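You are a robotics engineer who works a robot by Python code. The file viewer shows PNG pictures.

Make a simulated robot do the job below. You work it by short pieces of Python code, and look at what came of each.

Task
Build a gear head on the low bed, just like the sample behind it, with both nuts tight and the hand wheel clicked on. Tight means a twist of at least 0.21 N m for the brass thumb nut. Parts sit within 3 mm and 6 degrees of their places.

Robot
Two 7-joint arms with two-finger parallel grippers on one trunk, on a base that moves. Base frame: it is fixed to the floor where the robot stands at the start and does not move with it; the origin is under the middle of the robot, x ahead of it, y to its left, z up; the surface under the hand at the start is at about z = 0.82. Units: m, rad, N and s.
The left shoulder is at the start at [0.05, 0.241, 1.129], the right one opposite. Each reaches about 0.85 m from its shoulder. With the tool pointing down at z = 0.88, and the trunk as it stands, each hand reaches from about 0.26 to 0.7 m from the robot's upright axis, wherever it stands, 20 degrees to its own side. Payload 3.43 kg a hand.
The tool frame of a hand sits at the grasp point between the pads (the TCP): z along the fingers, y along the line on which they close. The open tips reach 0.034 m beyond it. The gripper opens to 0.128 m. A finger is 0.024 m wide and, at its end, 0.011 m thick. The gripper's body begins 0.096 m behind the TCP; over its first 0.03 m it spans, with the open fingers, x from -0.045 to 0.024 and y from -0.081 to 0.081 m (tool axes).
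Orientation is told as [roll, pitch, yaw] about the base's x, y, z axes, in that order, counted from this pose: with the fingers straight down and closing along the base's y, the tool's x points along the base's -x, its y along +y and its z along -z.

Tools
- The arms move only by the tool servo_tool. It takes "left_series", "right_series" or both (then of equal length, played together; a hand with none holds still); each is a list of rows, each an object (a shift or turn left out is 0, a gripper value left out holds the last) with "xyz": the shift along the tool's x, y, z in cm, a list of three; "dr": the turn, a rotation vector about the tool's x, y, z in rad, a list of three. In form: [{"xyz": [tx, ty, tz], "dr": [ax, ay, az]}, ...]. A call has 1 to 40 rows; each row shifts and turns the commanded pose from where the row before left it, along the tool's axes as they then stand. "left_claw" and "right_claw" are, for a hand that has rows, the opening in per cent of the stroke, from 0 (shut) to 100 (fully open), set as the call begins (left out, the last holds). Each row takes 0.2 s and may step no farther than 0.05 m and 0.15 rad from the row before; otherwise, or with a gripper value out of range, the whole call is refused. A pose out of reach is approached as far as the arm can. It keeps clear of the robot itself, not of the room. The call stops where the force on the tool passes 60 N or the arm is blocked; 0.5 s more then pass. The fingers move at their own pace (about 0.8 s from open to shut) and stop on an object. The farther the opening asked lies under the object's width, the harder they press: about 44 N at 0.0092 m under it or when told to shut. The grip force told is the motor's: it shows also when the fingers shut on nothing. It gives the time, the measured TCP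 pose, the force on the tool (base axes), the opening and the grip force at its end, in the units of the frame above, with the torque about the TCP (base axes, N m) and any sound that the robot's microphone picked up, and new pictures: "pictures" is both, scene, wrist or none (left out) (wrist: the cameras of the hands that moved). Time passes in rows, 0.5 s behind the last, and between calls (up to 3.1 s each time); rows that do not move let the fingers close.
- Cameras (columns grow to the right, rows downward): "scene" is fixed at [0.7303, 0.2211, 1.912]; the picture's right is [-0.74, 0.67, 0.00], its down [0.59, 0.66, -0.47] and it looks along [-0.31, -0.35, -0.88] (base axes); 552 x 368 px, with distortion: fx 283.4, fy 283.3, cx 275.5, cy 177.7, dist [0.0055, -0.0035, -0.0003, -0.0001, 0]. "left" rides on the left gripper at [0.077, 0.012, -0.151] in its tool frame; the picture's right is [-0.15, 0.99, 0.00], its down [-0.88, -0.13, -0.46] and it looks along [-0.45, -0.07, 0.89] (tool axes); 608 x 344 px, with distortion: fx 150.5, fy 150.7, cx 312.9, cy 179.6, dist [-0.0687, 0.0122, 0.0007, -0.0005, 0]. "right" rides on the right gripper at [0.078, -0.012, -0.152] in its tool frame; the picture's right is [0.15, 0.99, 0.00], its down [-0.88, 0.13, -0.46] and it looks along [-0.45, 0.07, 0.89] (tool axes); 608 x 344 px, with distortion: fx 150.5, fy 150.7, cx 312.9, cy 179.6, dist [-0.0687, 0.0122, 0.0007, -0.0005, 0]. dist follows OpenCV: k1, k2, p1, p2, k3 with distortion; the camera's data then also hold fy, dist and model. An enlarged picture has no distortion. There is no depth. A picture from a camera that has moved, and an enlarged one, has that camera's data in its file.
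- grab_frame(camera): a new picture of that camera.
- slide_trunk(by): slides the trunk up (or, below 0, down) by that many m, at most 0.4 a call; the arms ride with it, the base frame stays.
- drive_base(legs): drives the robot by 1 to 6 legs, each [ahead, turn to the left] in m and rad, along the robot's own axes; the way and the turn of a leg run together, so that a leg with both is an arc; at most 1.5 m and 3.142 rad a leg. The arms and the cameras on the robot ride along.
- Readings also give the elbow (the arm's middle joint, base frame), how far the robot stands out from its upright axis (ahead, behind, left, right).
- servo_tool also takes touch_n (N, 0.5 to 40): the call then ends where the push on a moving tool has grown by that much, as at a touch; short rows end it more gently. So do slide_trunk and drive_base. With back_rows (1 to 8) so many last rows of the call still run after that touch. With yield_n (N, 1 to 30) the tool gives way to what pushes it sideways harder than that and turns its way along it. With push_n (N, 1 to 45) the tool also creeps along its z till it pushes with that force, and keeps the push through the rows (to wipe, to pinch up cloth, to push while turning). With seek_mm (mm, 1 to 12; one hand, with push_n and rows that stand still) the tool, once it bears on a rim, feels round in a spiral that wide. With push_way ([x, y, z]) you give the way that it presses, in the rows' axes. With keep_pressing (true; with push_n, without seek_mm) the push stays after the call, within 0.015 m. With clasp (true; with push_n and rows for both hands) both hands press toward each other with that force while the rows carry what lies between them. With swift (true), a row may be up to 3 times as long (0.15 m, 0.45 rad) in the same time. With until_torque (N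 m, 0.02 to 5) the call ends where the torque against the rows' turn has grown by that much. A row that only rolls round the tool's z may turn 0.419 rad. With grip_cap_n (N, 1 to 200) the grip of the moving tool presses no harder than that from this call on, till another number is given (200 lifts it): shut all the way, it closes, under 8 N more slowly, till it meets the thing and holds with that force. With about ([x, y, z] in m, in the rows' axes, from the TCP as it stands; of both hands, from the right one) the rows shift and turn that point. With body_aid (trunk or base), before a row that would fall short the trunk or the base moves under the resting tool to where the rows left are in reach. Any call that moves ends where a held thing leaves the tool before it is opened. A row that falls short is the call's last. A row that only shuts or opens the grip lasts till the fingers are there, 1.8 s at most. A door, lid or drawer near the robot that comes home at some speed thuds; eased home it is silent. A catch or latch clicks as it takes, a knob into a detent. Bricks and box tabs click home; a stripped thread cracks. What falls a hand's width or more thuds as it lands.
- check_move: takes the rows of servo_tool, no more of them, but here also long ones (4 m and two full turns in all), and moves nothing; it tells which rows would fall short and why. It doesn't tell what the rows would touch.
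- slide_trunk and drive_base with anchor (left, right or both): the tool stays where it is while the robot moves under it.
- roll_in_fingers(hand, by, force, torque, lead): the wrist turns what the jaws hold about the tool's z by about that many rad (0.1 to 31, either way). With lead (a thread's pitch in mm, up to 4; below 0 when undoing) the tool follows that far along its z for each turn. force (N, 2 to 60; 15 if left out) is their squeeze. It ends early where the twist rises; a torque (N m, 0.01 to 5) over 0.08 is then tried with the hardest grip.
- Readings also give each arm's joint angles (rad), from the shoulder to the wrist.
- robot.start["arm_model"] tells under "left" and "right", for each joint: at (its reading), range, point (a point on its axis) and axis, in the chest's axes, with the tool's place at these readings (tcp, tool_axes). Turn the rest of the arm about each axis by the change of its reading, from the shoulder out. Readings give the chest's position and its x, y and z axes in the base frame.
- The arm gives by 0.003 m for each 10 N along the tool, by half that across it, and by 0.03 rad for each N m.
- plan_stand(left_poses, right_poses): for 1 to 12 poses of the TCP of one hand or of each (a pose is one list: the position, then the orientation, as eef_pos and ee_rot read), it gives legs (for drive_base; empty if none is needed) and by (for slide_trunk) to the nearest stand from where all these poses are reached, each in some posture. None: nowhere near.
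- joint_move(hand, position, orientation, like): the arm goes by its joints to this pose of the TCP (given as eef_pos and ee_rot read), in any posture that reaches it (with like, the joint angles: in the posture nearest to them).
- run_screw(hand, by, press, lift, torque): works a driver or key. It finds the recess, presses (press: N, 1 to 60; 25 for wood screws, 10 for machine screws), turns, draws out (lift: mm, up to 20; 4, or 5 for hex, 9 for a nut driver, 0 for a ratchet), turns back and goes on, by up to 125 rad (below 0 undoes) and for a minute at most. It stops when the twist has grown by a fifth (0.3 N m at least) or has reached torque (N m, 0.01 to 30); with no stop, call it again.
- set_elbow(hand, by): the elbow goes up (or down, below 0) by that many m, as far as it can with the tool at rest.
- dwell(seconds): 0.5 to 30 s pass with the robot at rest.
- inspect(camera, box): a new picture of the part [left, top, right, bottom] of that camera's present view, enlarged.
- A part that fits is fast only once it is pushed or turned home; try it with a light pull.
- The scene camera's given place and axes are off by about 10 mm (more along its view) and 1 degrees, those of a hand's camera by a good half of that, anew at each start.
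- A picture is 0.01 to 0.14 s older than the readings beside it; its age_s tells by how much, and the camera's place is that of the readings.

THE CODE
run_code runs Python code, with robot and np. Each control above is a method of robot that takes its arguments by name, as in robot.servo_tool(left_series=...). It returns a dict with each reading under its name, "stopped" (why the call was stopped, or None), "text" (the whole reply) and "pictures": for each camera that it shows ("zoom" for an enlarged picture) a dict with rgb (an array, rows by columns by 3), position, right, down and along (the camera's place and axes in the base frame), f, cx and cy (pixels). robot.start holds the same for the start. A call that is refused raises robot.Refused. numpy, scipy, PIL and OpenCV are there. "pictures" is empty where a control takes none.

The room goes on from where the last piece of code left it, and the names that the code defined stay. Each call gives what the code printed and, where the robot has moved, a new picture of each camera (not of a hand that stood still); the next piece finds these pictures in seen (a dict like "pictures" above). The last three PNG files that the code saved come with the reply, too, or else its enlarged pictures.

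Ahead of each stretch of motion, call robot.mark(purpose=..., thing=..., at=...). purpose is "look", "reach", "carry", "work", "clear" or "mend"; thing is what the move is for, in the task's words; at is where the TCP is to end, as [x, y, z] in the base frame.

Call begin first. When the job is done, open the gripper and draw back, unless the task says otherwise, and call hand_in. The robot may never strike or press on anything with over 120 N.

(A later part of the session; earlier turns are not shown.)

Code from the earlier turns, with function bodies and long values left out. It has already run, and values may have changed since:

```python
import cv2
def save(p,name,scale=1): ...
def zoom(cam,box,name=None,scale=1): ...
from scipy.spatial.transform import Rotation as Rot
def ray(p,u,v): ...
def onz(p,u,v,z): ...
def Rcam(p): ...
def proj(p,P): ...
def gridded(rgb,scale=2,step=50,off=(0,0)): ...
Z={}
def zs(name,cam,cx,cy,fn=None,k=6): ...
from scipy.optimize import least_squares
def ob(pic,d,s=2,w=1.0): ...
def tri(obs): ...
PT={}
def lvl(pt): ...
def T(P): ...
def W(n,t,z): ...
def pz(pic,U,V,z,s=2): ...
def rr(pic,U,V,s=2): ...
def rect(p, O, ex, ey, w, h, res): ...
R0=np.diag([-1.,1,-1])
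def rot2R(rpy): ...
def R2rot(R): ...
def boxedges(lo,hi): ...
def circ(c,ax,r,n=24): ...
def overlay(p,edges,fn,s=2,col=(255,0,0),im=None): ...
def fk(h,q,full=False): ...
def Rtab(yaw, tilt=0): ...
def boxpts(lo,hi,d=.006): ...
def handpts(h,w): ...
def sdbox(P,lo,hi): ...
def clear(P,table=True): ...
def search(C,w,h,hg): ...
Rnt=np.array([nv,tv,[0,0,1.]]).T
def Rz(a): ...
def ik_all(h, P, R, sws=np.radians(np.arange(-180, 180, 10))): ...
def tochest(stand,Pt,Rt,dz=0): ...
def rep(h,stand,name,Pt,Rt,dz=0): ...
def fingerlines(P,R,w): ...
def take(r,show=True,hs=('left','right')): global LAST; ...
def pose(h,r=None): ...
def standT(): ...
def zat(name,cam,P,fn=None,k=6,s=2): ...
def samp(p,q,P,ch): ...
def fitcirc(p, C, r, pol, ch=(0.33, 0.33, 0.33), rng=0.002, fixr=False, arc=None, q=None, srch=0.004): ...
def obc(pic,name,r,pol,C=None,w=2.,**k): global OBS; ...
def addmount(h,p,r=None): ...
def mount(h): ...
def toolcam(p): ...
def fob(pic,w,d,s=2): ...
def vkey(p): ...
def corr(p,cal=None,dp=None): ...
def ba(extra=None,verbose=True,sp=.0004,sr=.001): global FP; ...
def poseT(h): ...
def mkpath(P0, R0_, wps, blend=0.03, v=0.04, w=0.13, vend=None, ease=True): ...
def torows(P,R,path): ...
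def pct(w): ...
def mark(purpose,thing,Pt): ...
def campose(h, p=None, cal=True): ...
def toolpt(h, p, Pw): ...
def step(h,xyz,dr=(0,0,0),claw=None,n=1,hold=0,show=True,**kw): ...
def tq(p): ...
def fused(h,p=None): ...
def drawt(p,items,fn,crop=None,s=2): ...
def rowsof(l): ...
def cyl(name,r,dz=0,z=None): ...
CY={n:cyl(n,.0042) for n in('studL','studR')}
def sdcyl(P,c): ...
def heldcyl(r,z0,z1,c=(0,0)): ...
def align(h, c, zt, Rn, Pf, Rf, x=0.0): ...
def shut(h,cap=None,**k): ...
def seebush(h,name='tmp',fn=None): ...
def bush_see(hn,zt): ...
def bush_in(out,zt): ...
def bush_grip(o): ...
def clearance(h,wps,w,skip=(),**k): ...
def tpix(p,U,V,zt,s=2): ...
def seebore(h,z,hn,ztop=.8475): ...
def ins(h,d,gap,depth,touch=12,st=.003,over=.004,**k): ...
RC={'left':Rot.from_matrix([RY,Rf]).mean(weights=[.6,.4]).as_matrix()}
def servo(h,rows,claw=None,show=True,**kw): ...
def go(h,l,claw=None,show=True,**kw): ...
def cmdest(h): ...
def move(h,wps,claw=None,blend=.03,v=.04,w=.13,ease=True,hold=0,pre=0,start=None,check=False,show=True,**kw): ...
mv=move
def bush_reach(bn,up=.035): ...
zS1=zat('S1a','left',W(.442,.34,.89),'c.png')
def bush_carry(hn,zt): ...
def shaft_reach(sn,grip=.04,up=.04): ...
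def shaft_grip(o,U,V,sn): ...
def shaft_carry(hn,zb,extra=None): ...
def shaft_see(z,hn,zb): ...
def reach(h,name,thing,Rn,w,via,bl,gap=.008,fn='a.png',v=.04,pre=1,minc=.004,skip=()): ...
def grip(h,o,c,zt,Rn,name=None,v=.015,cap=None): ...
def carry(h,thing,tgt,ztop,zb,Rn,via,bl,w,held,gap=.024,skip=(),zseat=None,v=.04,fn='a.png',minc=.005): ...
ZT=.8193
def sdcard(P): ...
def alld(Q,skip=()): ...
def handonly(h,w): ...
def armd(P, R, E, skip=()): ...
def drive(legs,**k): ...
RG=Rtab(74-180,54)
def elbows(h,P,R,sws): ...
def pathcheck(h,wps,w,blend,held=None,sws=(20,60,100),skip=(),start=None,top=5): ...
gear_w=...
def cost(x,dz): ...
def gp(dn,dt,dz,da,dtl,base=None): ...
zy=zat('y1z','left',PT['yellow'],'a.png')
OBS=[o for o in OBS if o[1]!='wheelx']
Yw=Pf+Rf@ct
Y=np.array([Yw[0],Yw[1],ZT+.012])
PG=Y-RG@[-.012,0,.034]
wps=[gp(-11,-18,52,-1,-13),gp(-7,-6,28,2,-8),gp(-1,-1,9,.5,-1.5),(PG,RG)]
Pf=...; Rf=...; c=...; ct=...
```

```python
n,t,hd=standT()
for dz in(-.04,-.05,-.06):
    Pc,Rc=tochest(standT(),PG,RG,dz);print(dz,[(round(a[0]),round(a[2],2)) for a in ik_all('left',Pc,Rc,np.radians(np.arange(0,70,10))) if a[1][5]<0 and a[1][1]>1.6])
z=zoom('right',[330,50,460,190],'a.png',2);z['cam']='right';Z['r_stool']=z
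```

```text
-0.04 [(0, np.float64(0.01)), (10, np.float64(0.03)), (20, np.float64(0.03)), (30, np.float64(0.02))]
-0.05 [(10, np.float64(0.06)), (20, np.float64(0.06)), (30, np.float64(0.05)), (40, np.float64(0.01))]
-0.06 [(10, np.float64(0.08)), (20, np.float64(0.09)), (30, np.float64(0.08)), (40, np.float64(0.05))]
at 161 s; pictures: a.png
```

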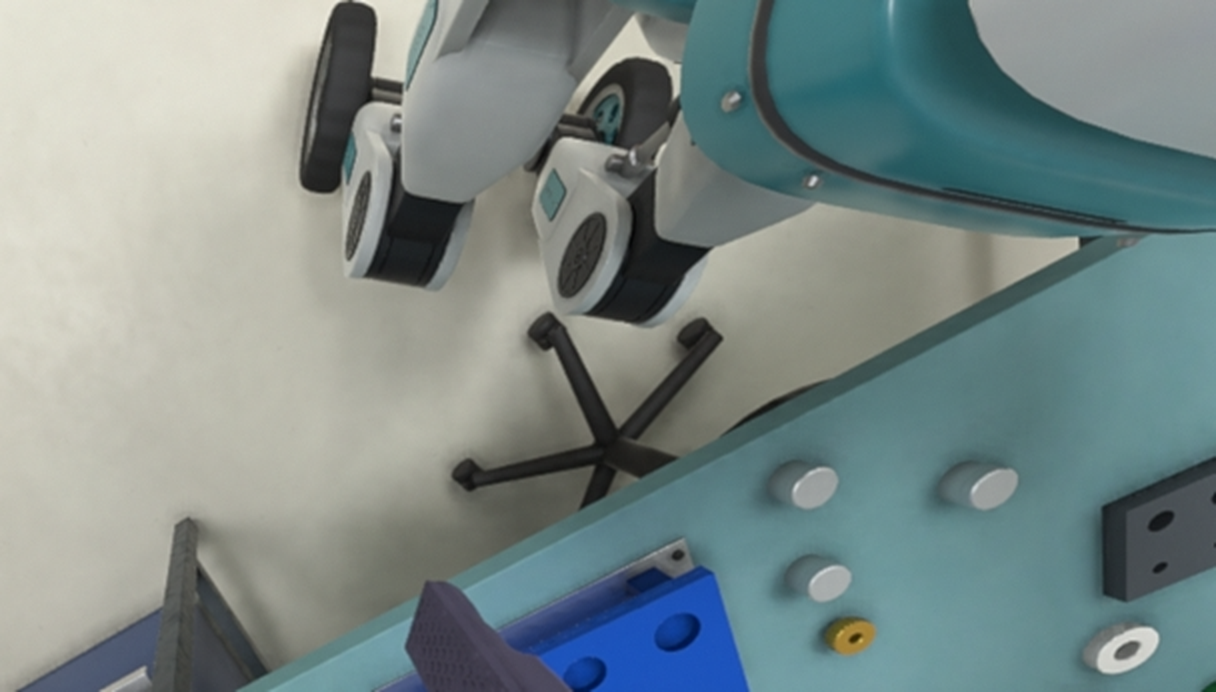

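```python
print('star',T(pz('r_stool',613,448,.09)),'seat',[T(pz('r_stool',780,398,z_)) for z_ in(.45,.55)],'knee',T(pz('r_stool',640,324,.43)))
mark('reach','yellow gear',fused('left')[0])
r=take(robot.slide_trunk(by=-.075,anchor='left'))
for h in('left','right'): RC[h]=fused(h)[1]
print(mv('left',wps,blend=[.02,.012,.005],v=.008,w=.05,check=True)['text'])
pathcheck('left',wps,.034,[.02,.012,.005],sws=(20,40))
```

```text
star [ 0.6559 -0.0481  0.09  ] seat [array([ 0.5294, -0.0049,  0.45  ]), array([ 0.4755, -0.0651,  0.55  ])] knee [ 0.3703 -0.1111  0.43  ]
t=162.5 stopped=None base=[0.0812, -0.1537, -1.07] chest=[0.0816, -0.1504, 1.0547]
 left: T=[0.9037 0.1293 0.9446] rpy=[  -0.06   36.96 -115.21] w=0.0344 g=0.1 F=[0.6, 0.2, -0.3] M=[0.01, -0.02, -0.01] q=[-0.65  2.21  0.23  1.2   1.59 -1.44 -1.34] elb=[0.583 0.138 1.195]
 right: T=[ 0.1457 -0.5522  1.0553] rpy=[ -0.06   0.06 -40.78] w=0.1279 g=0.0 F=[0.0, -0.8, 0.8] M=[0.01, 0.01, -0.02] q=[-0.    2.1   0.58  2.04 -0.82  1.76 -2.43] elb=[-0.146 -0.537  1.224]
every row is in reach
[('wall', 10.8, 11), ('ped', 11.4, 7), ('table', 12.0, 12), ('card_arm40', 15.0, 9), ('card_arm20', 15.0, 9)] of 13
at 162 s; pictures: scene, right
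```

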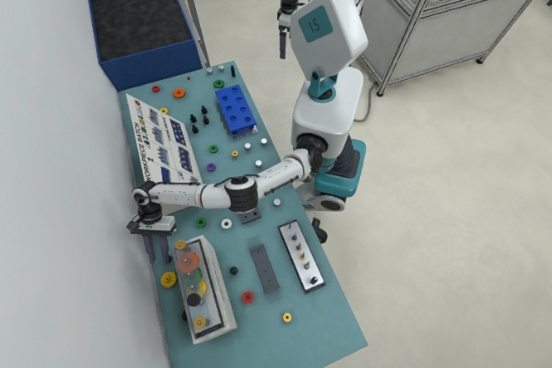

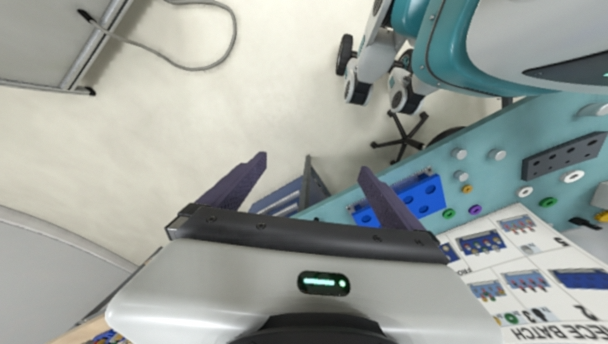

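```python
mark('reach','yellow gear',PG)
r=mv('left',wps,blend=[.02,.012,.005],v=.008,w=.05,touch_n=6,claw=pct(.031))
zy2=zat('y2','left',PT['yellow'],'a.png');addmount('left',zy2);Pf,Rf=fused('left',zy2)
c,r_,f,e=fitcirc(zy2,PT['yellow'],.0042,1,ch=(.5,.5,0),rng=.001);ct=toolpt('left',zy2,c);print(ct,r_,f,Pf+Rf@ct,'corner',Pf+Rf@[-.012,0,.034])
```

```text
t=167.0 stopped=None base=[0.0812, -0.1537, -1.07] chest=[0.0815, -0.1503, 1.0546]
 left: T=[0.9167 0.1734 0.8609] rpy=[  -0.34   54.09 -106.1 ] w=0.0315 g=0.0 F=[-0.4, 0.0, 0.1] M=[0.01, -0.01, 0.0] q=[-1.05  2.3   0.2   1.06  1.51 -1.36 -1.04] elb=[0.618 0.086 1.142]
  > left joints allow a turn about the tool's z of: [1.92, -4.014]
  rows 14 err mm [0.8 0.6 0.1] deg [0.11 0.16 0.24]
[-0.0027 -0.0004  0.0269] 0.004128378921367748 1.0 [0.922  0.1929 0.8431] corner [0.9224 0.193  0.8314]
at 167 s; pictures: scene, left, a.png
```

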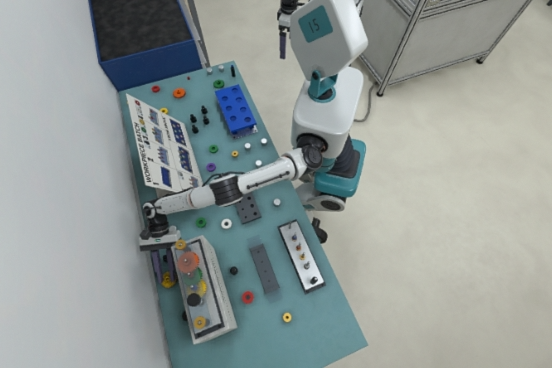

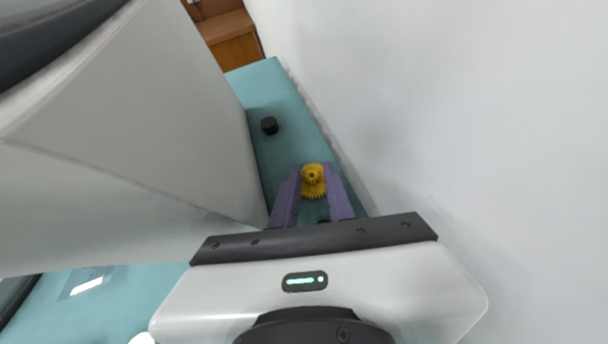

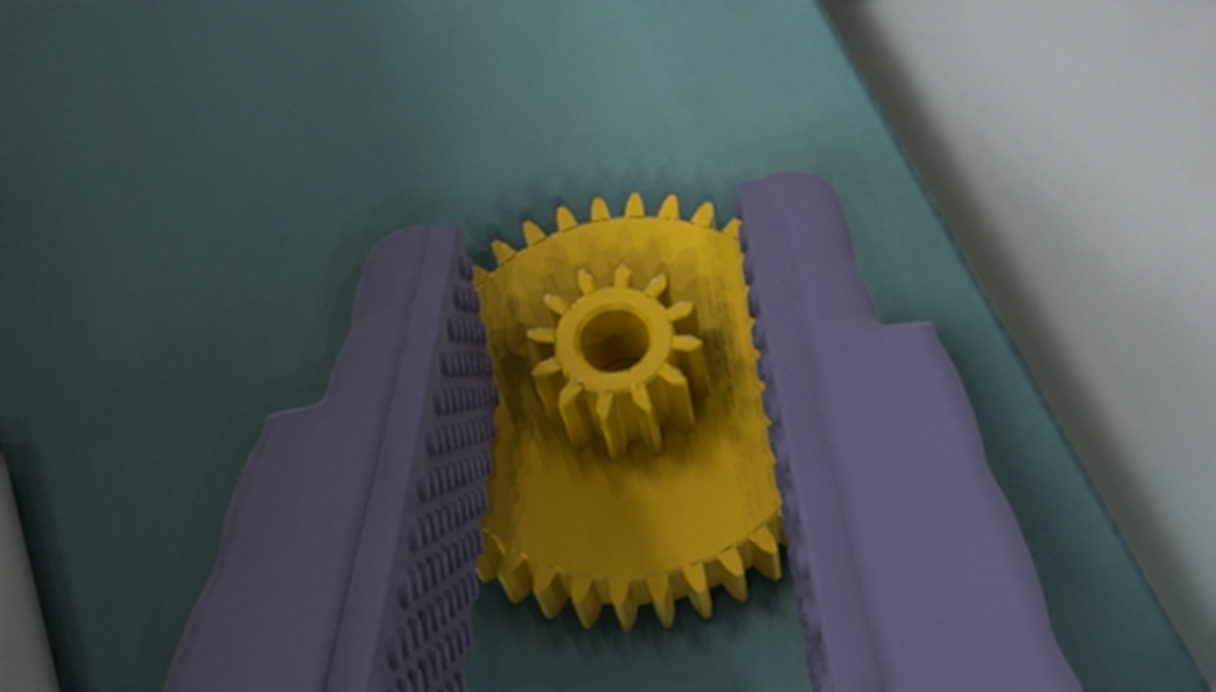

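```python
zw2=zat('y2w','left',W(.887,.332,.835),'b.png')
r=shut('left')
zy3=zat('y3','left',PT['yellow'],'a.png');addmount('left',zy3);Pf,Rf=fused('left',zy3)
c,r_,f,e=fitcirc(zy3,PT['yellow'],.0042,1,ch=(.5,.5,0),rng=.001);ct=toolpt('left',zy3,c);print(ct,r_,f,Pf+Rf@ct)
YC=ct.copy();YAX=Rf.T@[0,0,1.];print(YAX)
```

```text
t=167.5 stopped=None base=[0.0812, -0.1537, -1.07] chest=[0.0816, -0.1504, 1.0546]
 left: T=[0.9167 0.1733 0.8609] rpy=[  -0.34   54.09 -106.1 ] w=0.0191 g=44.1 F=[-0.1, -0.5, 0.1] M=[0.03, 0.0, 0.01] q=[-1.05  2.3   0.2   1.06  1.51 -1.36 -1.04] elb=[0.618 0.086 1.142]
  > left_mean force: [-0.43, 0.0, 0.16]
  > right_mean force: [0.21, -0.02, 0.31]
  > left joints allow a turn about the tool's z of: [1.92, -4.014]
[-0.0028 -0.      0.0268] 0.00410869129321976 1.0 [0.9224 0.1926 0.8431]
[ 0.8097 -0.0032 -0.5869]
at 168 s; pictures: scene, left, b.png, a.png
```

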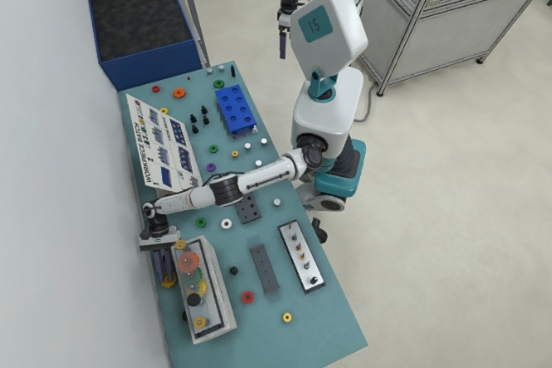

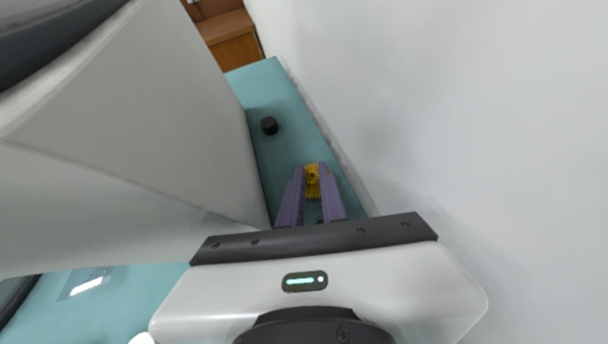

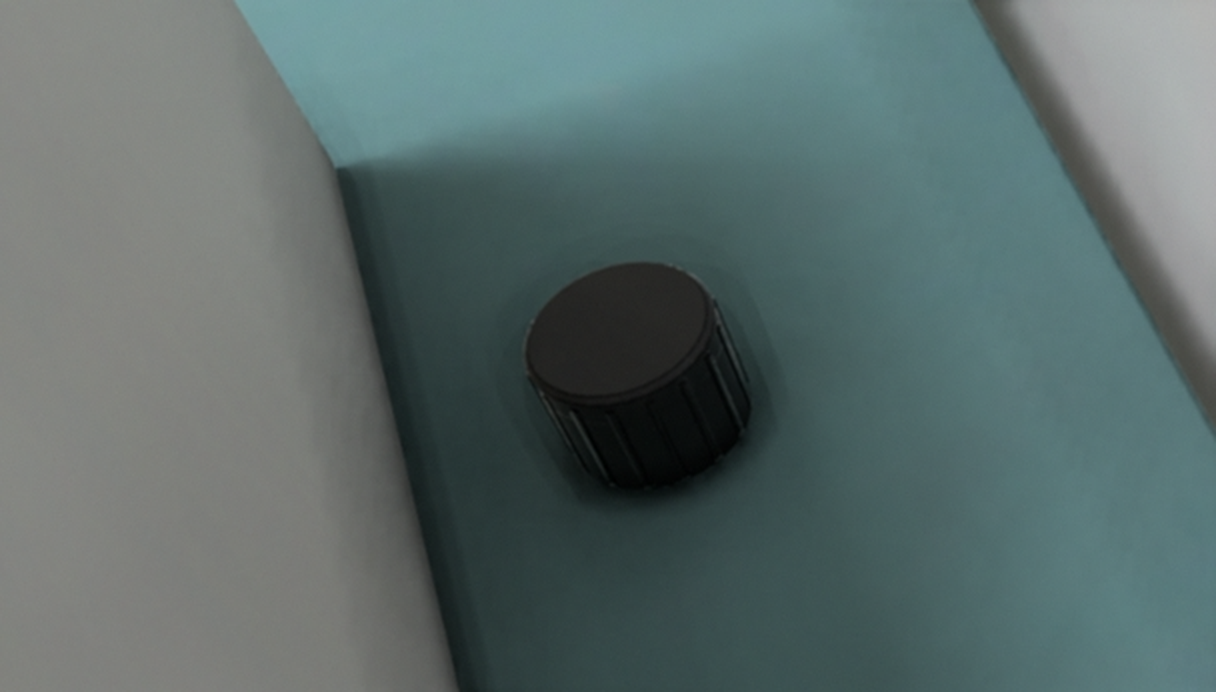

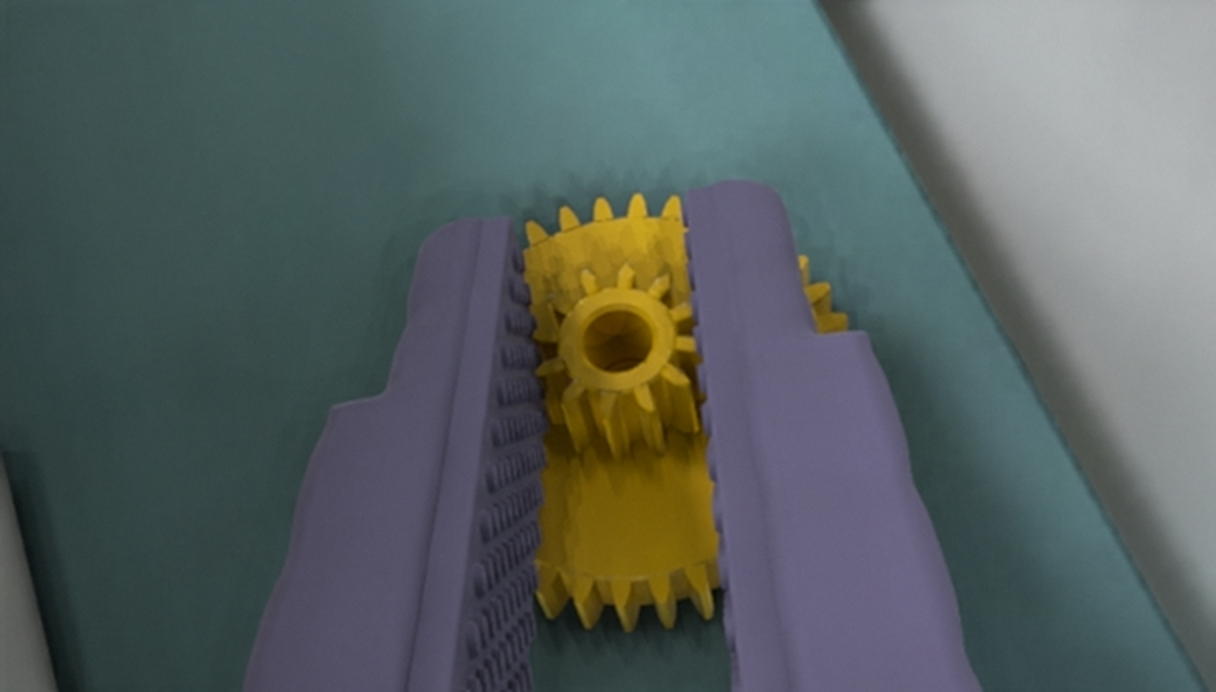

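```python
def wpix(p,U,V,z,s=2): return T(onz(corr(p),(U+.5)/s-.5,(V+.5)/s-.5,z))
Cc=T(c);Pc_,Rc_=campose('left',zy3)
for zz in(.008,.009,.010):
    tips=np.array([wpix(zy3,U,V,ZT+zz) for U,V in[(639,194),(602,197),(566,206),(532,222),(675,196),(627,600),(667,596),(587,598)]])-Cc
    print(zz,np.round(np.hypot(tips[:,0],tips[:,1])*1000,1),np.round(np.degrees(np.arctan2(tips[:,1],tips[:,0]))%10,1))
for zz in(.857,.858):
    tips=np.array([wpix(zS1,U,V,zz) for U,V in[(555,222),(600,231),(635,267),(647,315),(510,237),(478,275),(466,323),(484,370),(516,402)]])
    s=least_squares(lambda x:np.hypot(tips[:,0]-x[0],tips[:,1]-x[1])-x[2],[.4416,.34,.01]);d=tips[:,:2]-s.x[:2]
    print(s.x,np.round(np.degrees(np.arctan2(d[:,1],d[:,0]))%30,1))
print(Rot.from_matrix(Rc_@R0).as_euler('xyz',degrees=True))
print('wheel',T(tri([rr('y1w',643,358),rr('y2w',618,328)])))
```

```text
0.008 [30.5 30.7 30.7 30.3 30.4 26.2 26.2 26.3] [7.1 6.3 5.5 4.9 8.  7.  7.5 6.6]
0.009 [29.9 30.  30.  29.7 29.8 26.6 26.6 26.7] [6.8 6.2 5.6 5.1 7.6 7.3 7.5 7. ]
0.01 [29.2 29.4 29.4 29.  29.1 27.  27.  27. ] [6.6 6.1 5.7 5.4 7.2 7.6 7.6 7.5]
[0.4426 0.3405 0.0102] [ 1.7  1.6 28.7 27.9  1.2  0.7  0.2  2.6  3.3]
[0.4424 0.3406 0.0102] [ 1.7  1.6 28.7 27.9  1.2  0.7  0.2  2.6  3.3]
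[  -0.2758   54.0402 -105.9499]
wheel [0.8878 0.3336 0.8399]
at 168 s; pictures: none, as the robot has not moved
```

```python
PT['wheel']=tri([rr('y1w',643,358),rr('y2w',618,328)])
for n,hn,zz in(('S1','h1',.9225),('S2','h2',.9085),('S3','h3',.9085),('S4','h4',.9085)): CY[n]=cyl(hn,.0042,z=zz)
GH=(gear_w+[.0007,.0006,0]-Pf)@Rf
YB=YC-YAX*.024   # bore centre at the gear's underside, tool frame
def ypose(yaw,zbot,nt=None):
    R=Rtab(yaw,54.05);p=T(PT['h2']) if nt is None else np.array([nt[0],nt[1],0]);return np.array([p[0],p[1],zbot])-R@YB,R
YAW=-8.3
wps=[gp(-1,-1,12,.5,-1.5),gp(-7,-8,34,2,-8),gp(-11,-20,58,-1,-13),gp(-13,-46,90,-9,-17),gp(-16,-66,135,-11,-17),([.78,.045,1.03],Rtab(-105,35)),([.60,.13,1.03],Rtab(-65,45)),ypose(YAW-8,.9075+.06),ypose(YAW,.9075+.03)]
bl=[.006,.012,.02,.03,.06,.08,.08,.02]
P1,R1=fused('left')
pathcheck('left',wps[:6],.02,bl[:5],held=GH,sws=(30,),skip=('table',),top=6)
pathcheck('left',wps[6:],.02,bl[6:],held=GH,sws=(0,30,60),start=wps[5],top=8)
pathcheck('left',[ypose(YAW,.8475)],.027,0,sws=(0,30,60),start=wps[-1],top=8)
print(mv('left',wps+[ypose(YAW,.8475)],blend=bl+[0],v=.045,check=True)['text'])
for w_ in(wps[6],wps[-1],ypose(YAW,.8475)):
    print('--')
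    for e in elbows('left',*w_,np.arange(-30,100,15)):
        if e[1][5]<0: print(e[0],np.round(e[1],2),round(e[2],2),np.round(e[3],3))
```

```text
[('NOIK', -1000.0, 30), ('wall', 10.3, 0), ('card_arm30', 13.1, 3), ('ped', 13.1, 0), ('pinB', 16.2, 6), ('pinBb', 23.4, 3)] of 36
[('NOIK', -1000.0, 9), ('S1', 15.7, 55), ('S3', 29.3, 55), ('ped', 33.9, 9), ('S2', 37.9, 55), ('card', 41.9, 0), ('S4', 51.3, 55), ('smpbed', 51.4, 9)] of 56
[('B1', 2.8, 11), ('S3', 2.8, 10), ('L3', 5.0, 11), ('S1', 7.0, 7), ('S2', 9.3, 9), ('B2', 12.3, 11), ('B3', 12.5, 11), ('plate', 19.8, 11)] of 12
every row is in reach
--
-15 [ 2.82 -0.05  2.46  1.94  2.68 -1.38 -0.94] 0.11 [ 0.409 -0.042  1.344]
45 [ 0.03  2.42 -0.16  1.94  2.15 -1.98 -0.3 ] 0.03 [0.469 0.184 1.286]
--
-15 [ 2.79  0.47  1.77  1.81  2.7  -1.47 -0.71] 0.16 [0.501 0.091 1.305]
30 [ 0.33  2.51 -1.23  1.81  2.26 -1.86 -0.22] 0.06 [0.402 0.232 1.282]
--
-15 [ 2.69  0.66  1.87  1.83  2.73 -1.28 -0.58] 0.14 [0.541 0.119 1.262]
-15 [-0.46  2.48 -1.27  1.83  2.73 -1.28 -0.58] 0.08 [0.541 0.119 1.262]
0 [ 2.94  0.72  1.88  1.83  2.53 -1.39 -0.4 ] 0.03 [0.506 0.167 1.27 ]
0 [-0.2   2.42 -1.27  1.83  2.53 -1.39 -0.4 ] 0.14 [0.506 0.167 1.27 ]
15 [ 0.06  2.36 -1.28  1.83  2.35 -1.52 -0.23] 0.2 [0.471 0.215 1.262]
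30 [ 0.35  2.31 -1.33  1.83  2.2  -1.68 -0.1 ] 0.26 [0.437 0.259 1.239]
45 [ 0.65  2.27 -1.39  1.83  2.07 -1.86  0.02] 0.14 [0.407 0.296 1.203]
at 168 s; pictures: scene
```

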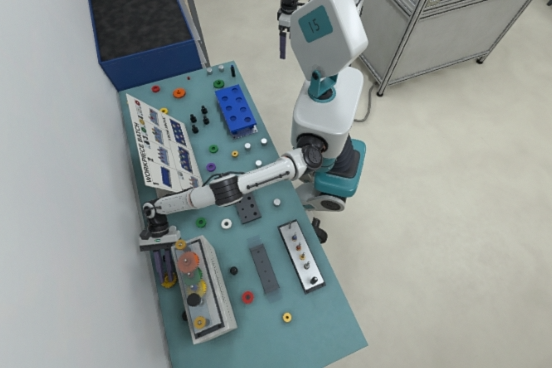

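```python
YAW=1.7
mark('carry','yellow gear',ypose(YAW,.8475)[0])
r=mv('left',wps[:4],blend=bl[:3],v=.012,w=.07,touch_n=8)
assert r['stopped'] is None and r['left_gripper_width']>.017
P1,R1=fused('left')
if pathcheck('left',[(P1+[0,0,.075],R1)],.02,0,held=GH,sws=(40,))>.012:
    r=take(robot.slide_trunk(by=.075))
    for h in('left','right'): RC[h]=fused(h)[1]
wps=[([.79,.05,1.03],Rtab(-105,38)),([.60,.13,1.02],Rtab(-60,46)),ypose(YAW-8,.9075+.06),ypose(YAW,.9075+.034)]
bl=[.08,.08,.02]
pathcheck('left',wps,.02,bl,held=GH,sws=(45,),top=8)
print(mv('left',wps+[ypose(YAW,.8475)],blend=bl+[0],v=.04,check=True)['text'])
pathcheck('left',[ypose(YAW,.8475)],.025,0,sws=(30,),start=wps[-1],top=8)
```

```text
t=172.2 stopped=None base=[0.0812, -0.1537, -1.07] chest=[0.0816, -0.1503, 1.0546]
 left: T=[0.8996 0.1262 0.9495] rpy=[   0.23   37.13 -114.92] w=0.019 g=43.7 F=[0.1, 0.3, -0.4] M=[-0.03, -0.02, -0.01] q=[-0.64  2.21  0.25  1.22  1.58 -1.46 -1.33] elb=[0.579 0.142 1.193]
  > left joints allow a turn about the tool's z of: [1.571, -4.363]
  rows 11 err mm [-3.1 -0.6 -1.6] deg [ 0.02 -0.14 -0.01]
[('wall', 29.5, 0), ('ped', 31.3, 0), ('card_arm40', 37.1, 0), ('smpbed', 46.8, 4), ('pinB', 48.0, 0)] of 10
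t=173.6 stopped=None base=[0.0812, -0.1537, -1.07] chest=[0.0832, -0.1503, 1.1288]
 left: T=[0.9006 0.1271 1.0255] rpy=[   0.11   37.13 -114.92] w=0.019 g=44.3 F=[-0.2, 0.2, -0.3] M=[-0.01, 0.01, 0.04] q=[-0.63  2.22  0.23  1.22  1.6  -1.45 -1.33] elb=[0.581 0.141 1.272]
 right: T=[ 0.1448 -0.5522  1.1305] rpy=[ -0.06   0.06 -40.78] w=0.1279 g=0.0 F=[0.8, 0.6, -0.4] M=[0.0, 0.02, 0.01] q=[-0.    2.1   0.58  2.04 -0.83  1.76 -2.43] elb=[-0.15  -0.535  1.295]
[('ped', 12.4, 5), ('S1', 19.6, 71), ('smpbed', 29.5, 6), ('S3', 33.3, 71), ('wall', 34.3, 0), ('card', 35.2, 12), ('S2', 41.0, 71), ('smpplate', 41.2, 6)] of 72
every row is in reach
[('B1', 3.2, 11), ('L3', 5.1, 11), ('S1', 6.6, 8), ('S3', 8.2, 8), ('S2', 8.3, 9), ('B2', 12.0, 11), ('B3', 12.5, 11), ('plate', 19.8, 11)] of 12
at 174 s; pictures: scene, right, left
```

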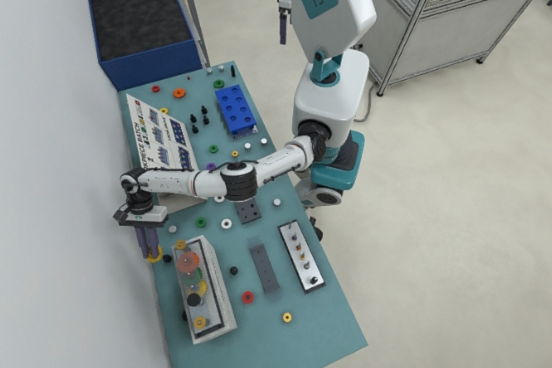

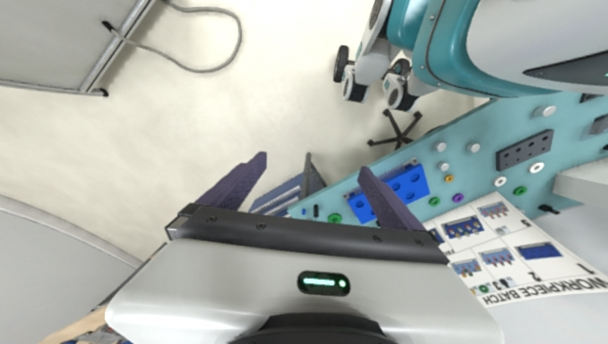

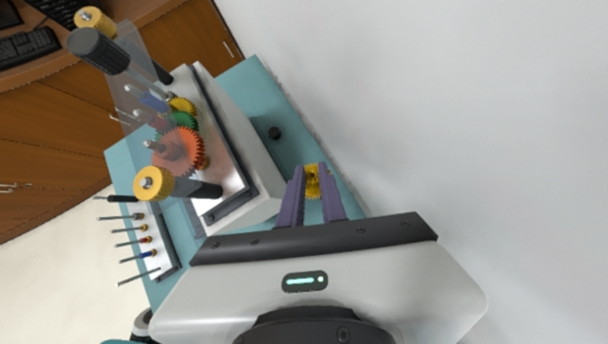

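```python
zsw=zat('smp_w','left',W(.791,.34,1.11),'b.png',k=3.5)
wps=[([.84,.055,1.04],Rtab(-112,37)),([.60,.11,1.02],Rtab(-62,46)),ypose(YAW-8,.9075+.06),ypose(YAW,.9075+.034)]
bl=[.05,.1,.02]
if pathcheck('left',wps,.02,bl,held=GH,sws=(45,),top=6)>.015 and 'every' in mv('left',wps,blend=bl,v=.035,w=.12,check=True)['text']:
    r=mv('left',wps,blend=bl,v=.035,w=.12)
    zy4=zat('y4','left',W(.4416,.31,.9),'a.png',k=5);addmount('left',zy4)
```

```text
[('S1', 19.6, 73), ('ped', 23.4, 3), ('card', 31.0, 13), ('wall', 33.2, 0), ('S3', 33.3, 73), ('S2', 41.0, 73)] of 74
t=178.5 stopped=None base=[0.0812, -0.1537, -1.07] chest=[0.083, -0.1502, 1.1288]
 left: T=[0.4607 0.3054 0.9814] rpy=[-0.11 53.92  1.74] w=0.0187 g=43.4 F=[-0.4, -0.3, 0.3] M=[0.0, -0.01, 0.01] q=[ 0.3   2.34 -1.37  1.73  2.34 -1.71 -0.13] elb=[0.434 0.256 1.321]
  > left joints allow a turn about the tool's z of: [2.967, -3.491]
  rows 22 err mm [-0.9  1.6 -2.1] deg [-0.09 -0.2   0.1 ]
at 178 s; pictures: scene, left, b.png, a.png
```

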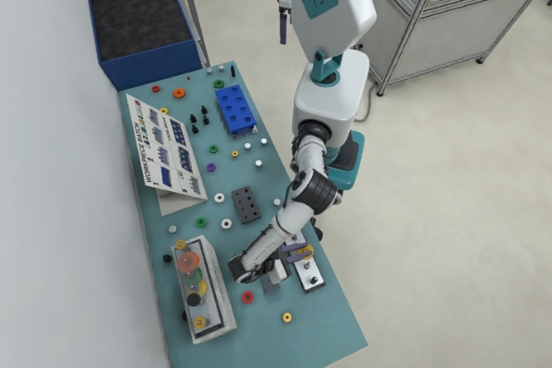

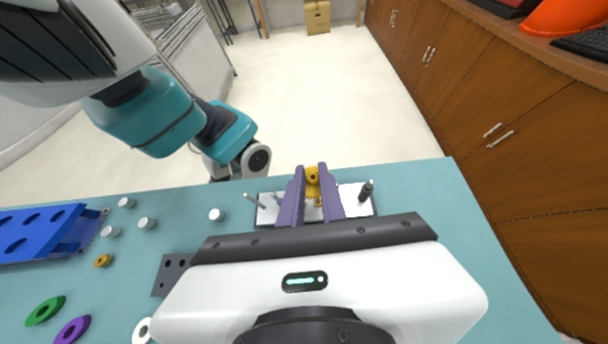

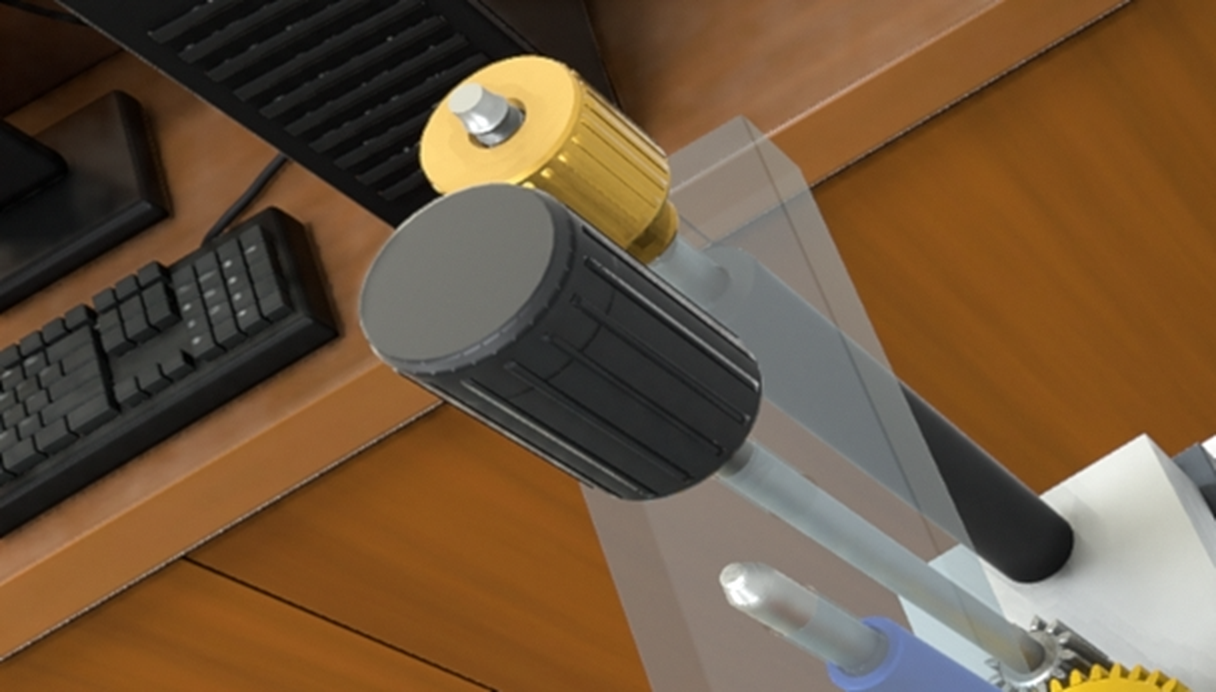

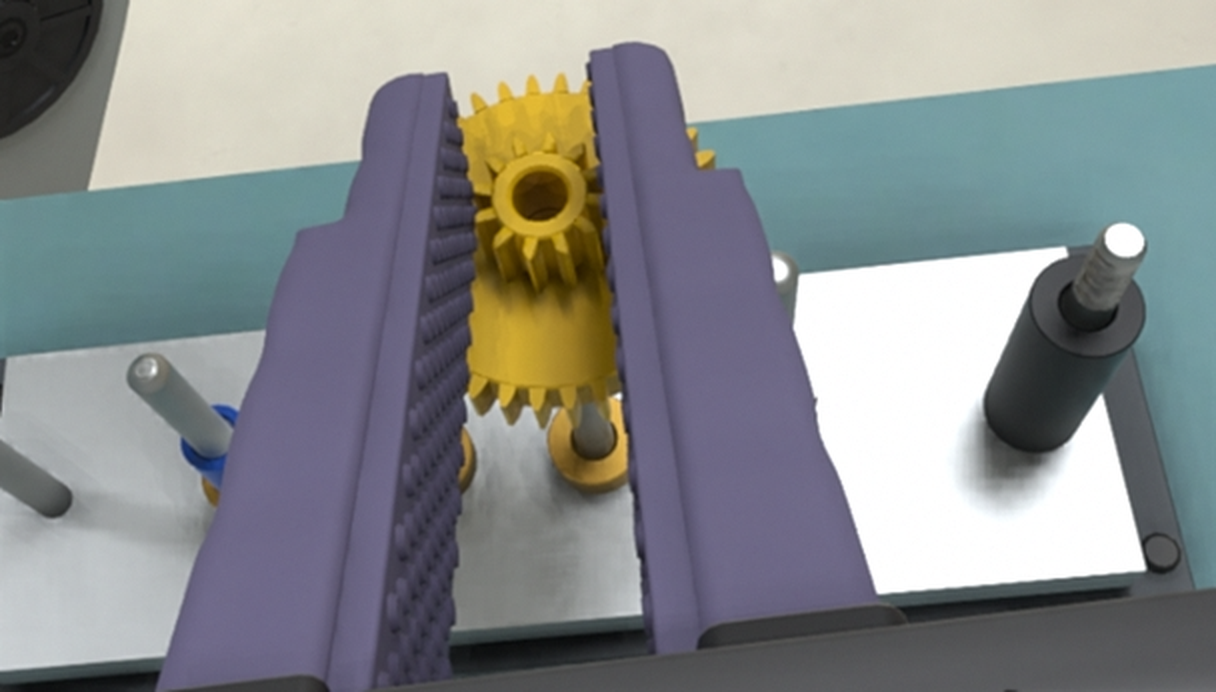

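```python
z=zy4;Pf,Rf=fused('left',z);Pc_,Rc_=campose('left',z)
def seenT(h,p,U,V,zw,Pf,Rf,s=2):
    o,d=ray(tq(p),(U+.5)/s-.5,(V+.5)/s-.5);o=Pf+Rf@o;d=Rf@d;return o+d*(zw-o[2])/d[2]
def worldcam(p,Pf,Rf):
    q=dict(tq(p));M=Rnt@Rf;q['position']=Rnt@Pf+M@q['position']
    for k in('right','down','along'): q[k]=M@q[k]
    return q
q=worldcam(z,Pf,Rf)
print('studL',seenT('left',z,1124,241,.9211,Pf,Rf)-T(PT['studL']))
print('S4',seenT('left',z,147,370,.9075,Pf,Rf)-T(PT['h4']))
print('p4',seenT('left',z,1144,571,.8395,Pf,Rf)-T(PT['p4']),'p3',seenT('left',z,1066,247,.8395,Pf,Rf)-T(PT['p3']),'p1',seenT('left',z,7,357,.8395,Pf,Rf)-T(PT['p1']))
c,r_,f,e=fitcirc(z,PT['h2']+[0,0,.008],.0051,1,ch=(.5,.5,0),q=q,srch=.003,rng=.0007,fixr=True);print('B2',T(c)-T(PT['h2']),f)
cy,r_,f,e=fitcirc(z,Rnt@(Pf+Rf@YC),.0041,1,ch=(.5,.5,0),q=q,srch=.002,rng=.001);print('gear top',T(cy),Rf.T@(T(cy)-Pf)-YC,r_,f,'axis',Rf@YAX)
for uv0,uv1 in(((639,194),(561,74)),((627,600),(543,398))):
    print(proj(tq(z),tpix(zy3,*uv0,.03))*2+.5,uv1)
print('smp wheel top',[T(pz('smp_w',461,272,zz)) for zz in(1.113,1.115,1.117,1.119)],'studL',[T(pz('smp_w',467,97,zz)) for zz in(1.109,1.110,1.111)],'idler',[T(pz('smp_w',735,578,zz)) for zz in(1.096,1.097,1.098)])
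```

```text
studL [-0.0001 -0.0008  0.0004]
S4 [-0.0005  0.      0.0684]
p4 [-0.0002 -0.0012  0.0002] p3 [-0.0003 -0.0007  0.0004] p1 [-0.0001  0.      0.0003]
B2 [-0.0002 -0.0001  0.008 ] 0.7916666666666666
gear top [0.4435 0.3054 0.9633] [-0.0016  0.0004 -0.0022] 0.00437382238858238 1.0 axis [-0.0035 -0.0016  1.    ]
[552.035   53.8164] (561, 74)
[542.0767 390.737 ] (543, 398)
smp wheel top [array([0.7857, 0.3538, 1.113 ]), array([0.7882, 0.3482, 1.115 ]), array([0.7907, 0.3425, 1.117 ]), array([0.7932, 0.3369, 1.119 ])] studL [array([0.7909, 0.4009, 1.109 ]), array([0.7921, 0.3977, 1.11  ]), array([0.7932, 0.3945, 1.111 ])] idler [array([0.7894, 0.3071, 1.096 ]), array([0.7904, 0.3052, 1.097 ]), array([0.7914, 0.3032, 1.098 ])]
at 178 s; pictures: none, as the robot has not moved
```

```python
P_,R_=poseT('left');zy5=zat('y5','left',Rnt@(P_+R_@(YC-YAX*.012)))
def warp_to(p,ref):
    # resample picture p into the pixel grid of ref (same camera, tool frame)
    s=p['f']/ref['f'];M=np.array([[s,0,p['cx']-s*ref['cx']],[0,s,p['cy']-s*ref['cy']]])
    return M
def big(p,x0,y0,w,h,k):
    M=np.array([[1/k,0,x0-.5+.5/k],[0,1/k,y0-.5+.5/k]]);return M
ims=[]
for p in(zy3,zy5):
    A=np.vstack([warp_to(p,zy3),[0,0,1]])@np.vstack([big(zy3,240,80,0,0,3),[0,0,1]])
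    ims.append(cv2.warpAffine(p['rgb'],A[:2],(600,750),flags=cv2.INTER_CUBIC|cv2.WARP_INVERSE_MAP))
save(np.hstack(ims),'a.png')
```

```text
at 178 s; pictures: a.png
```

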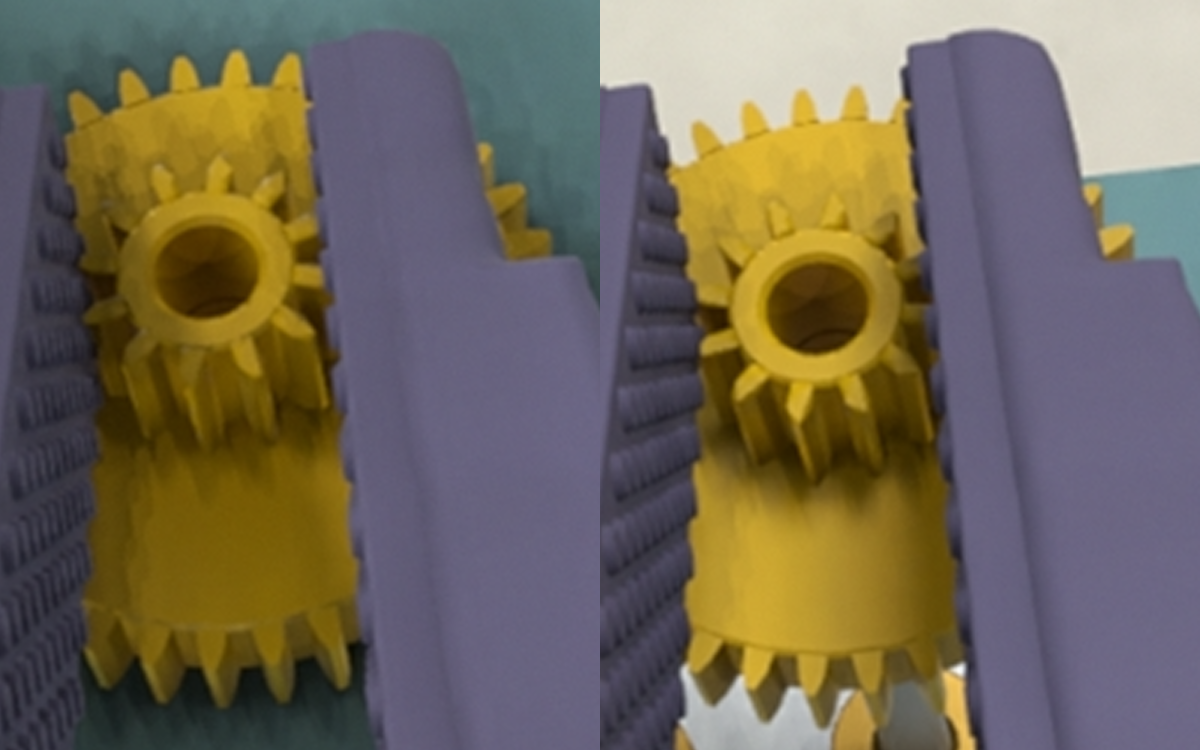

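```python
def croppix(U,V): return 240-.5+(U+.5)/3,80-.5+(V+.5)/3
q3=tq(zy3)
def onplane(q,u,v,P0,nrm):
    o,d=ray(q,u,v);return o+d*((P0-o)@nrm)/(d@nrm)
M_=[((236,50),(256,86),.012),((182,56),(201,89),.012),((128,69),(147,101),.012),((75,91),(96,121),.012),((207,271),(217,303),0),((221,157),(238,195),0),((156,165),(173,199),0),((187,384),(195,420),0),((254,377),(263,411),0),((222,707),(221,728),.022),((163,702),(165,721),.022),((282,703),(279,727),.022),((105,688),(111,705),.022),((523,186),(533,227),.012)]
X=np.array([onplane(q3,*croppix(*a),YC-YAX*h_,YAX) for a,b,h_ in M_]);uv=np.array([croppix(*b) for a,b,h_ in M_])
print(np.round(np.linalg.norm(np.cross(X-YC,YAX),axis=1)*1000,1))
def resf(x,lam=0):
    Xn=(X-YC)@Rot.from_rotvec(x[3:]).as_matrix().T+YC+x[:3];ax=Rot.from_rotvec(x[3:]).apply(YAX)
    return np.r_[(proj(q3,Xn)-uv).ravel(),lam*x[1]/.0003,lam*ax[1]/.01]
for lam in(0,1):
    s=least_squares(resf,np.zeros(6),args=(lam,),loss='soft_l1',x_scale=1e-3);x=s.x
    ax=Rot.from_rotvec(x[3:]).apply(YAX)
    print('shift tool',x[:3]*1000,'world',Rf@x[:3]*1000,'rot world deg',np.degrees(Rf@x[3:]),'axis',Rf@ax,'\n',np.round(s.fun,1))
    J=s.jac;print('sd',np.sqrt(np.diag(np.linalg.inv(J.T@J)))*.6*1000)
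```

```text
[28.1 28.  28.1 28.1  0.1 10.3 10.7  9.8 10.1 28.  28.1 28.1 28.2 28.1]
shift tool [-5.0004  0.2401  3.8629] world [-0.1776  0.2238 -6.3168] rot world deg [-0.2731  0.3463 -1.7266] axis [0.0025 0.0032 1.    ] 
 [-0.4 -0.4  0.3  0.1  0.6 -0.2  0.2 -0.1  0.7  0.9 -0.6 -0.4 -0.1  0.2  0.4 -1.3 -0.5  0.1  0.3  0.1 -0.1  0.2  0.5 -0.2 -0.7  0.4 -0.8  0.3  0.   0. ]
sd [0.2367 0.0789 0.4009 4.3458 4.8153 3.7293]
shift tool [-5.0369  0.2078  3.9244] world [-0.2047  0.1905 -6.3825] rot world deg [-0.1883  0.3689 -1.7463] axis [0.0029 0.0017 1.    ] 
 [-0.4 -0.4  0.3  0.1  0.6 -0.2  0.2 -0.1  0.6  0.9 -0.7 -0.4 -0.2  0.3  0.3 -1.2 -0.6  0.2  0.3  0.1 -0.1  0.2  0.5 -0.3 -0.7  0.3 -0.8  0.3  0.7 -0. ]
sd [0.2355 0.0673 0.3985 3.4158 4.8147 2.8856]
at 178 s; pictures: none, as the robot has not moved
```

```python
YC2=YC+x[:3];YB=YC2-YAX*.024
print('gear now',Pf+Rf@YB)
h2=T(PT['h2'])[:2]+[-.0002,-.0003]
YAW=3.4
def ypose(yaw,zbot,nt=None):
    R=Rtab(yaw,54.05);p=h2 if nt is None else nt;return np.array([p[0],p[1],zbot])-R@YB,R
mark('carry','yellow gear',ypose(YAW,.8475)[0])
r=move('left',[ypose(YAW,.92),ypose(YAW,.8465)],start=(Pf,RC['left']),blend=.004,v=.004,ease=False,touch_n=4)
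Pf,Rf=fused('left');print('gear bottom',Pf+Rf@YB)
z=zat('y6','left',W(.4416,.31,.87),'a.png',k=5)
```

```text
gear now [0.4406 0.3052 0.9329]
t=180.7 stopped=stopped in row 9 (left hand): the force on the tool changed by as much as was asked; the commanded pose now lies on the row's line, as far along as the tool got base=[0.0812, -0.1537, -1.07] chest=[0.083, -0.1502, 1.1288]
 left: T=[0.4636 0.3032 0.9569] rpy=[-0.11 53.92  3.17] w=0.0187 g=44.1 F=[-0.4, -0.2, 1.5] M=[0.01, 0.0, -0.02] q=[ 0.3   2.28 -1.39  1.71  2.35 -1.68 -0.09] elb=[0.449 0.259 1.305]
  > left joints allow a turn about the tool's z of: [3.142, -3.491]
  > stopped in row 9 (left hand): the force on the tool changed by as much as was asked; the commanded pose now lies on the row's line, as far along as the tool got
  rows 22 err mm [ 1.8 -0.7 61.7] deg [-0.07 -0.08 -0.16]
gear bottom [0.4431 0.3025 0.9082]
at 181 s; pictures: scene, left, a.png
```

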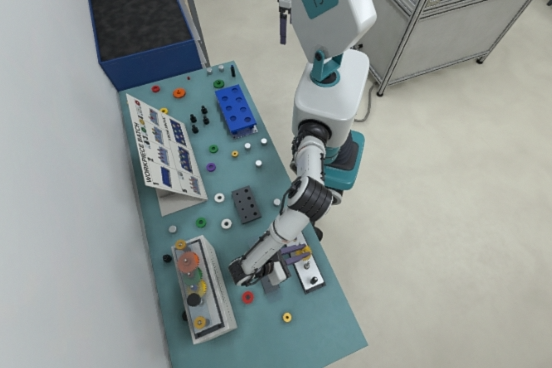

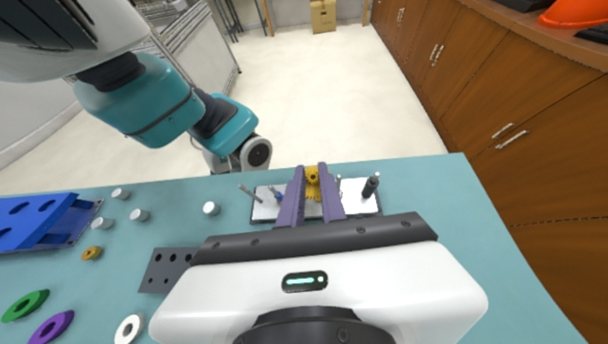

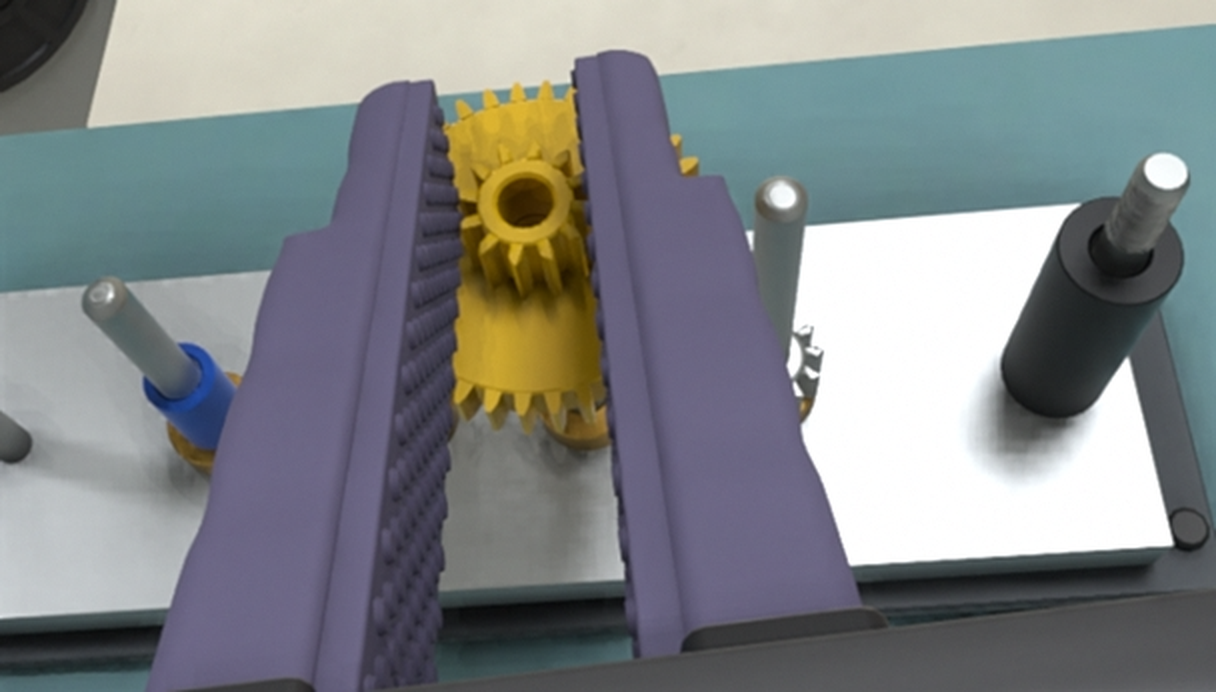

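```python
Pf,Rf=fused('left',z);q=worldcam(z,Pf,Rf)
e1=seenT('left',z,1166,173,.9211,Pf,Rf)-T(PT['studL']);e2=seenT('left',z,1173,547,.8395,Pf,Rf)-T(PT['p4']);print(e1,e2)
for zz in(.9075,.9085,.9095): print('S4',zz,seenT('left',z,102,296,zz,Pf,Rf)-T(PT['h4']),'S1',seenT('left',z,783,194,zz+.014,Pf,Rf)-T(PT['h1']))
cy,r_,f,e=fitcirc(z,Rnt@(Pf+Rf@YC2),.0042,1,ch=(.5,.5,0),q=q,srch=.002,rng=.001);print('gear top',T(cy),Rf.T@(T(cy)-Pf)-YC2,r_,f)
Xn=(X-YC)@Rot.from_rotvec(x[3:]).as_matrix().T+YC+x[:3];print(np.round(proj(tq(z),Xn)*2+.5))
```

```text
[ 0.0001 -0.0001  0.0004] [ 0.0004 -0.0002  0.0002]
S4 0.9075 [-0.0005  0.0003  0.0684] S1 [-0.0015  0.0009  0.0823]
S4 0.9085 [-0.      0.0007  0.0694] S1 [-0.001   0.0009  0.0833]
S4 0.9095 [0.0005 0.0011 0.0704] S1 [-0.0005  0.0008  0.0843]
gear top [0.4433 0.3023 0.9322] [-0.0001 -0.0001 -0.0001] 0.004124309929500676 1.0
[[546.  80.]
 [517.  82.]
 [488.  88.]
 [459. 100.]
 [526. 201.]
 [536. 140.]
 [501. 143.]
 [514. 262.]
 [549. 259.]
 [528. 433.]
 [497. 429.]
 [560. 432.]
 [466. 421.]
 [697. 158.]]
at 181 s; pictures: none, as the robot has not moved
```

```python
def gow(h,l,**k):
    # rows given as shifts in table axes (and optional turn about the vertical through 'about')
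    R=RC[h];rows=[]
    for x in l:
        dr=R.T@[0,0,x[3]] if len(x)>3 else np.zeros(3);rows.append(list(R.T@np.array(x[:3],float))+list(dr))
        R=R@Rot.from_rotvec(dr).as_matrix()
    return go(h,rows,**k)
r=gow('left',[[-.0008,.0006,.0015],[-.001,.0008,0],[0,0,-.002],[0,0,-.003]]+[[0,0,-.004]]*15,touch_n=5)
Pf,Rf=fused('left');print('gear bottom',Pf+Rf@YB)
z=zat('y6','left',W(.4416,.31,.87),'a.png',k=5)
```

```text
t=185.3 stopped=stopped in row 19 (left hand): the force on the tool changed by as much as was asked; the commanded pose now lies on the row's line, as far along as the tool got base=[0.0812, -0.1537, -1.07] chest=[0.0831, -0.1502, 1.1288]
 left: T=[0.46   0.3047 0.8965] rpy=[ 0.   53.92  3.17] w=0.0187 g=43.7 F=[1.0, -0.3, 1.3] M=[0.03, -0.03, 0.01] q=[ 0.31  2.13 -1.46  1.67  2.32 -1.55 -0.06] elb=[0.47  0.273 1.269]
  > left joints allow a turn about the tool's z of: [3.142, -3.491]
  > stopped in row 19 (left hand): the force on the tool changed by as much as was asked; the commanded pose now lies on the row's line, as far along as the tool got
gear bottom [0.4395 0.3039 0.8473]
at 185 s; pictures: scene, left, a.png
```

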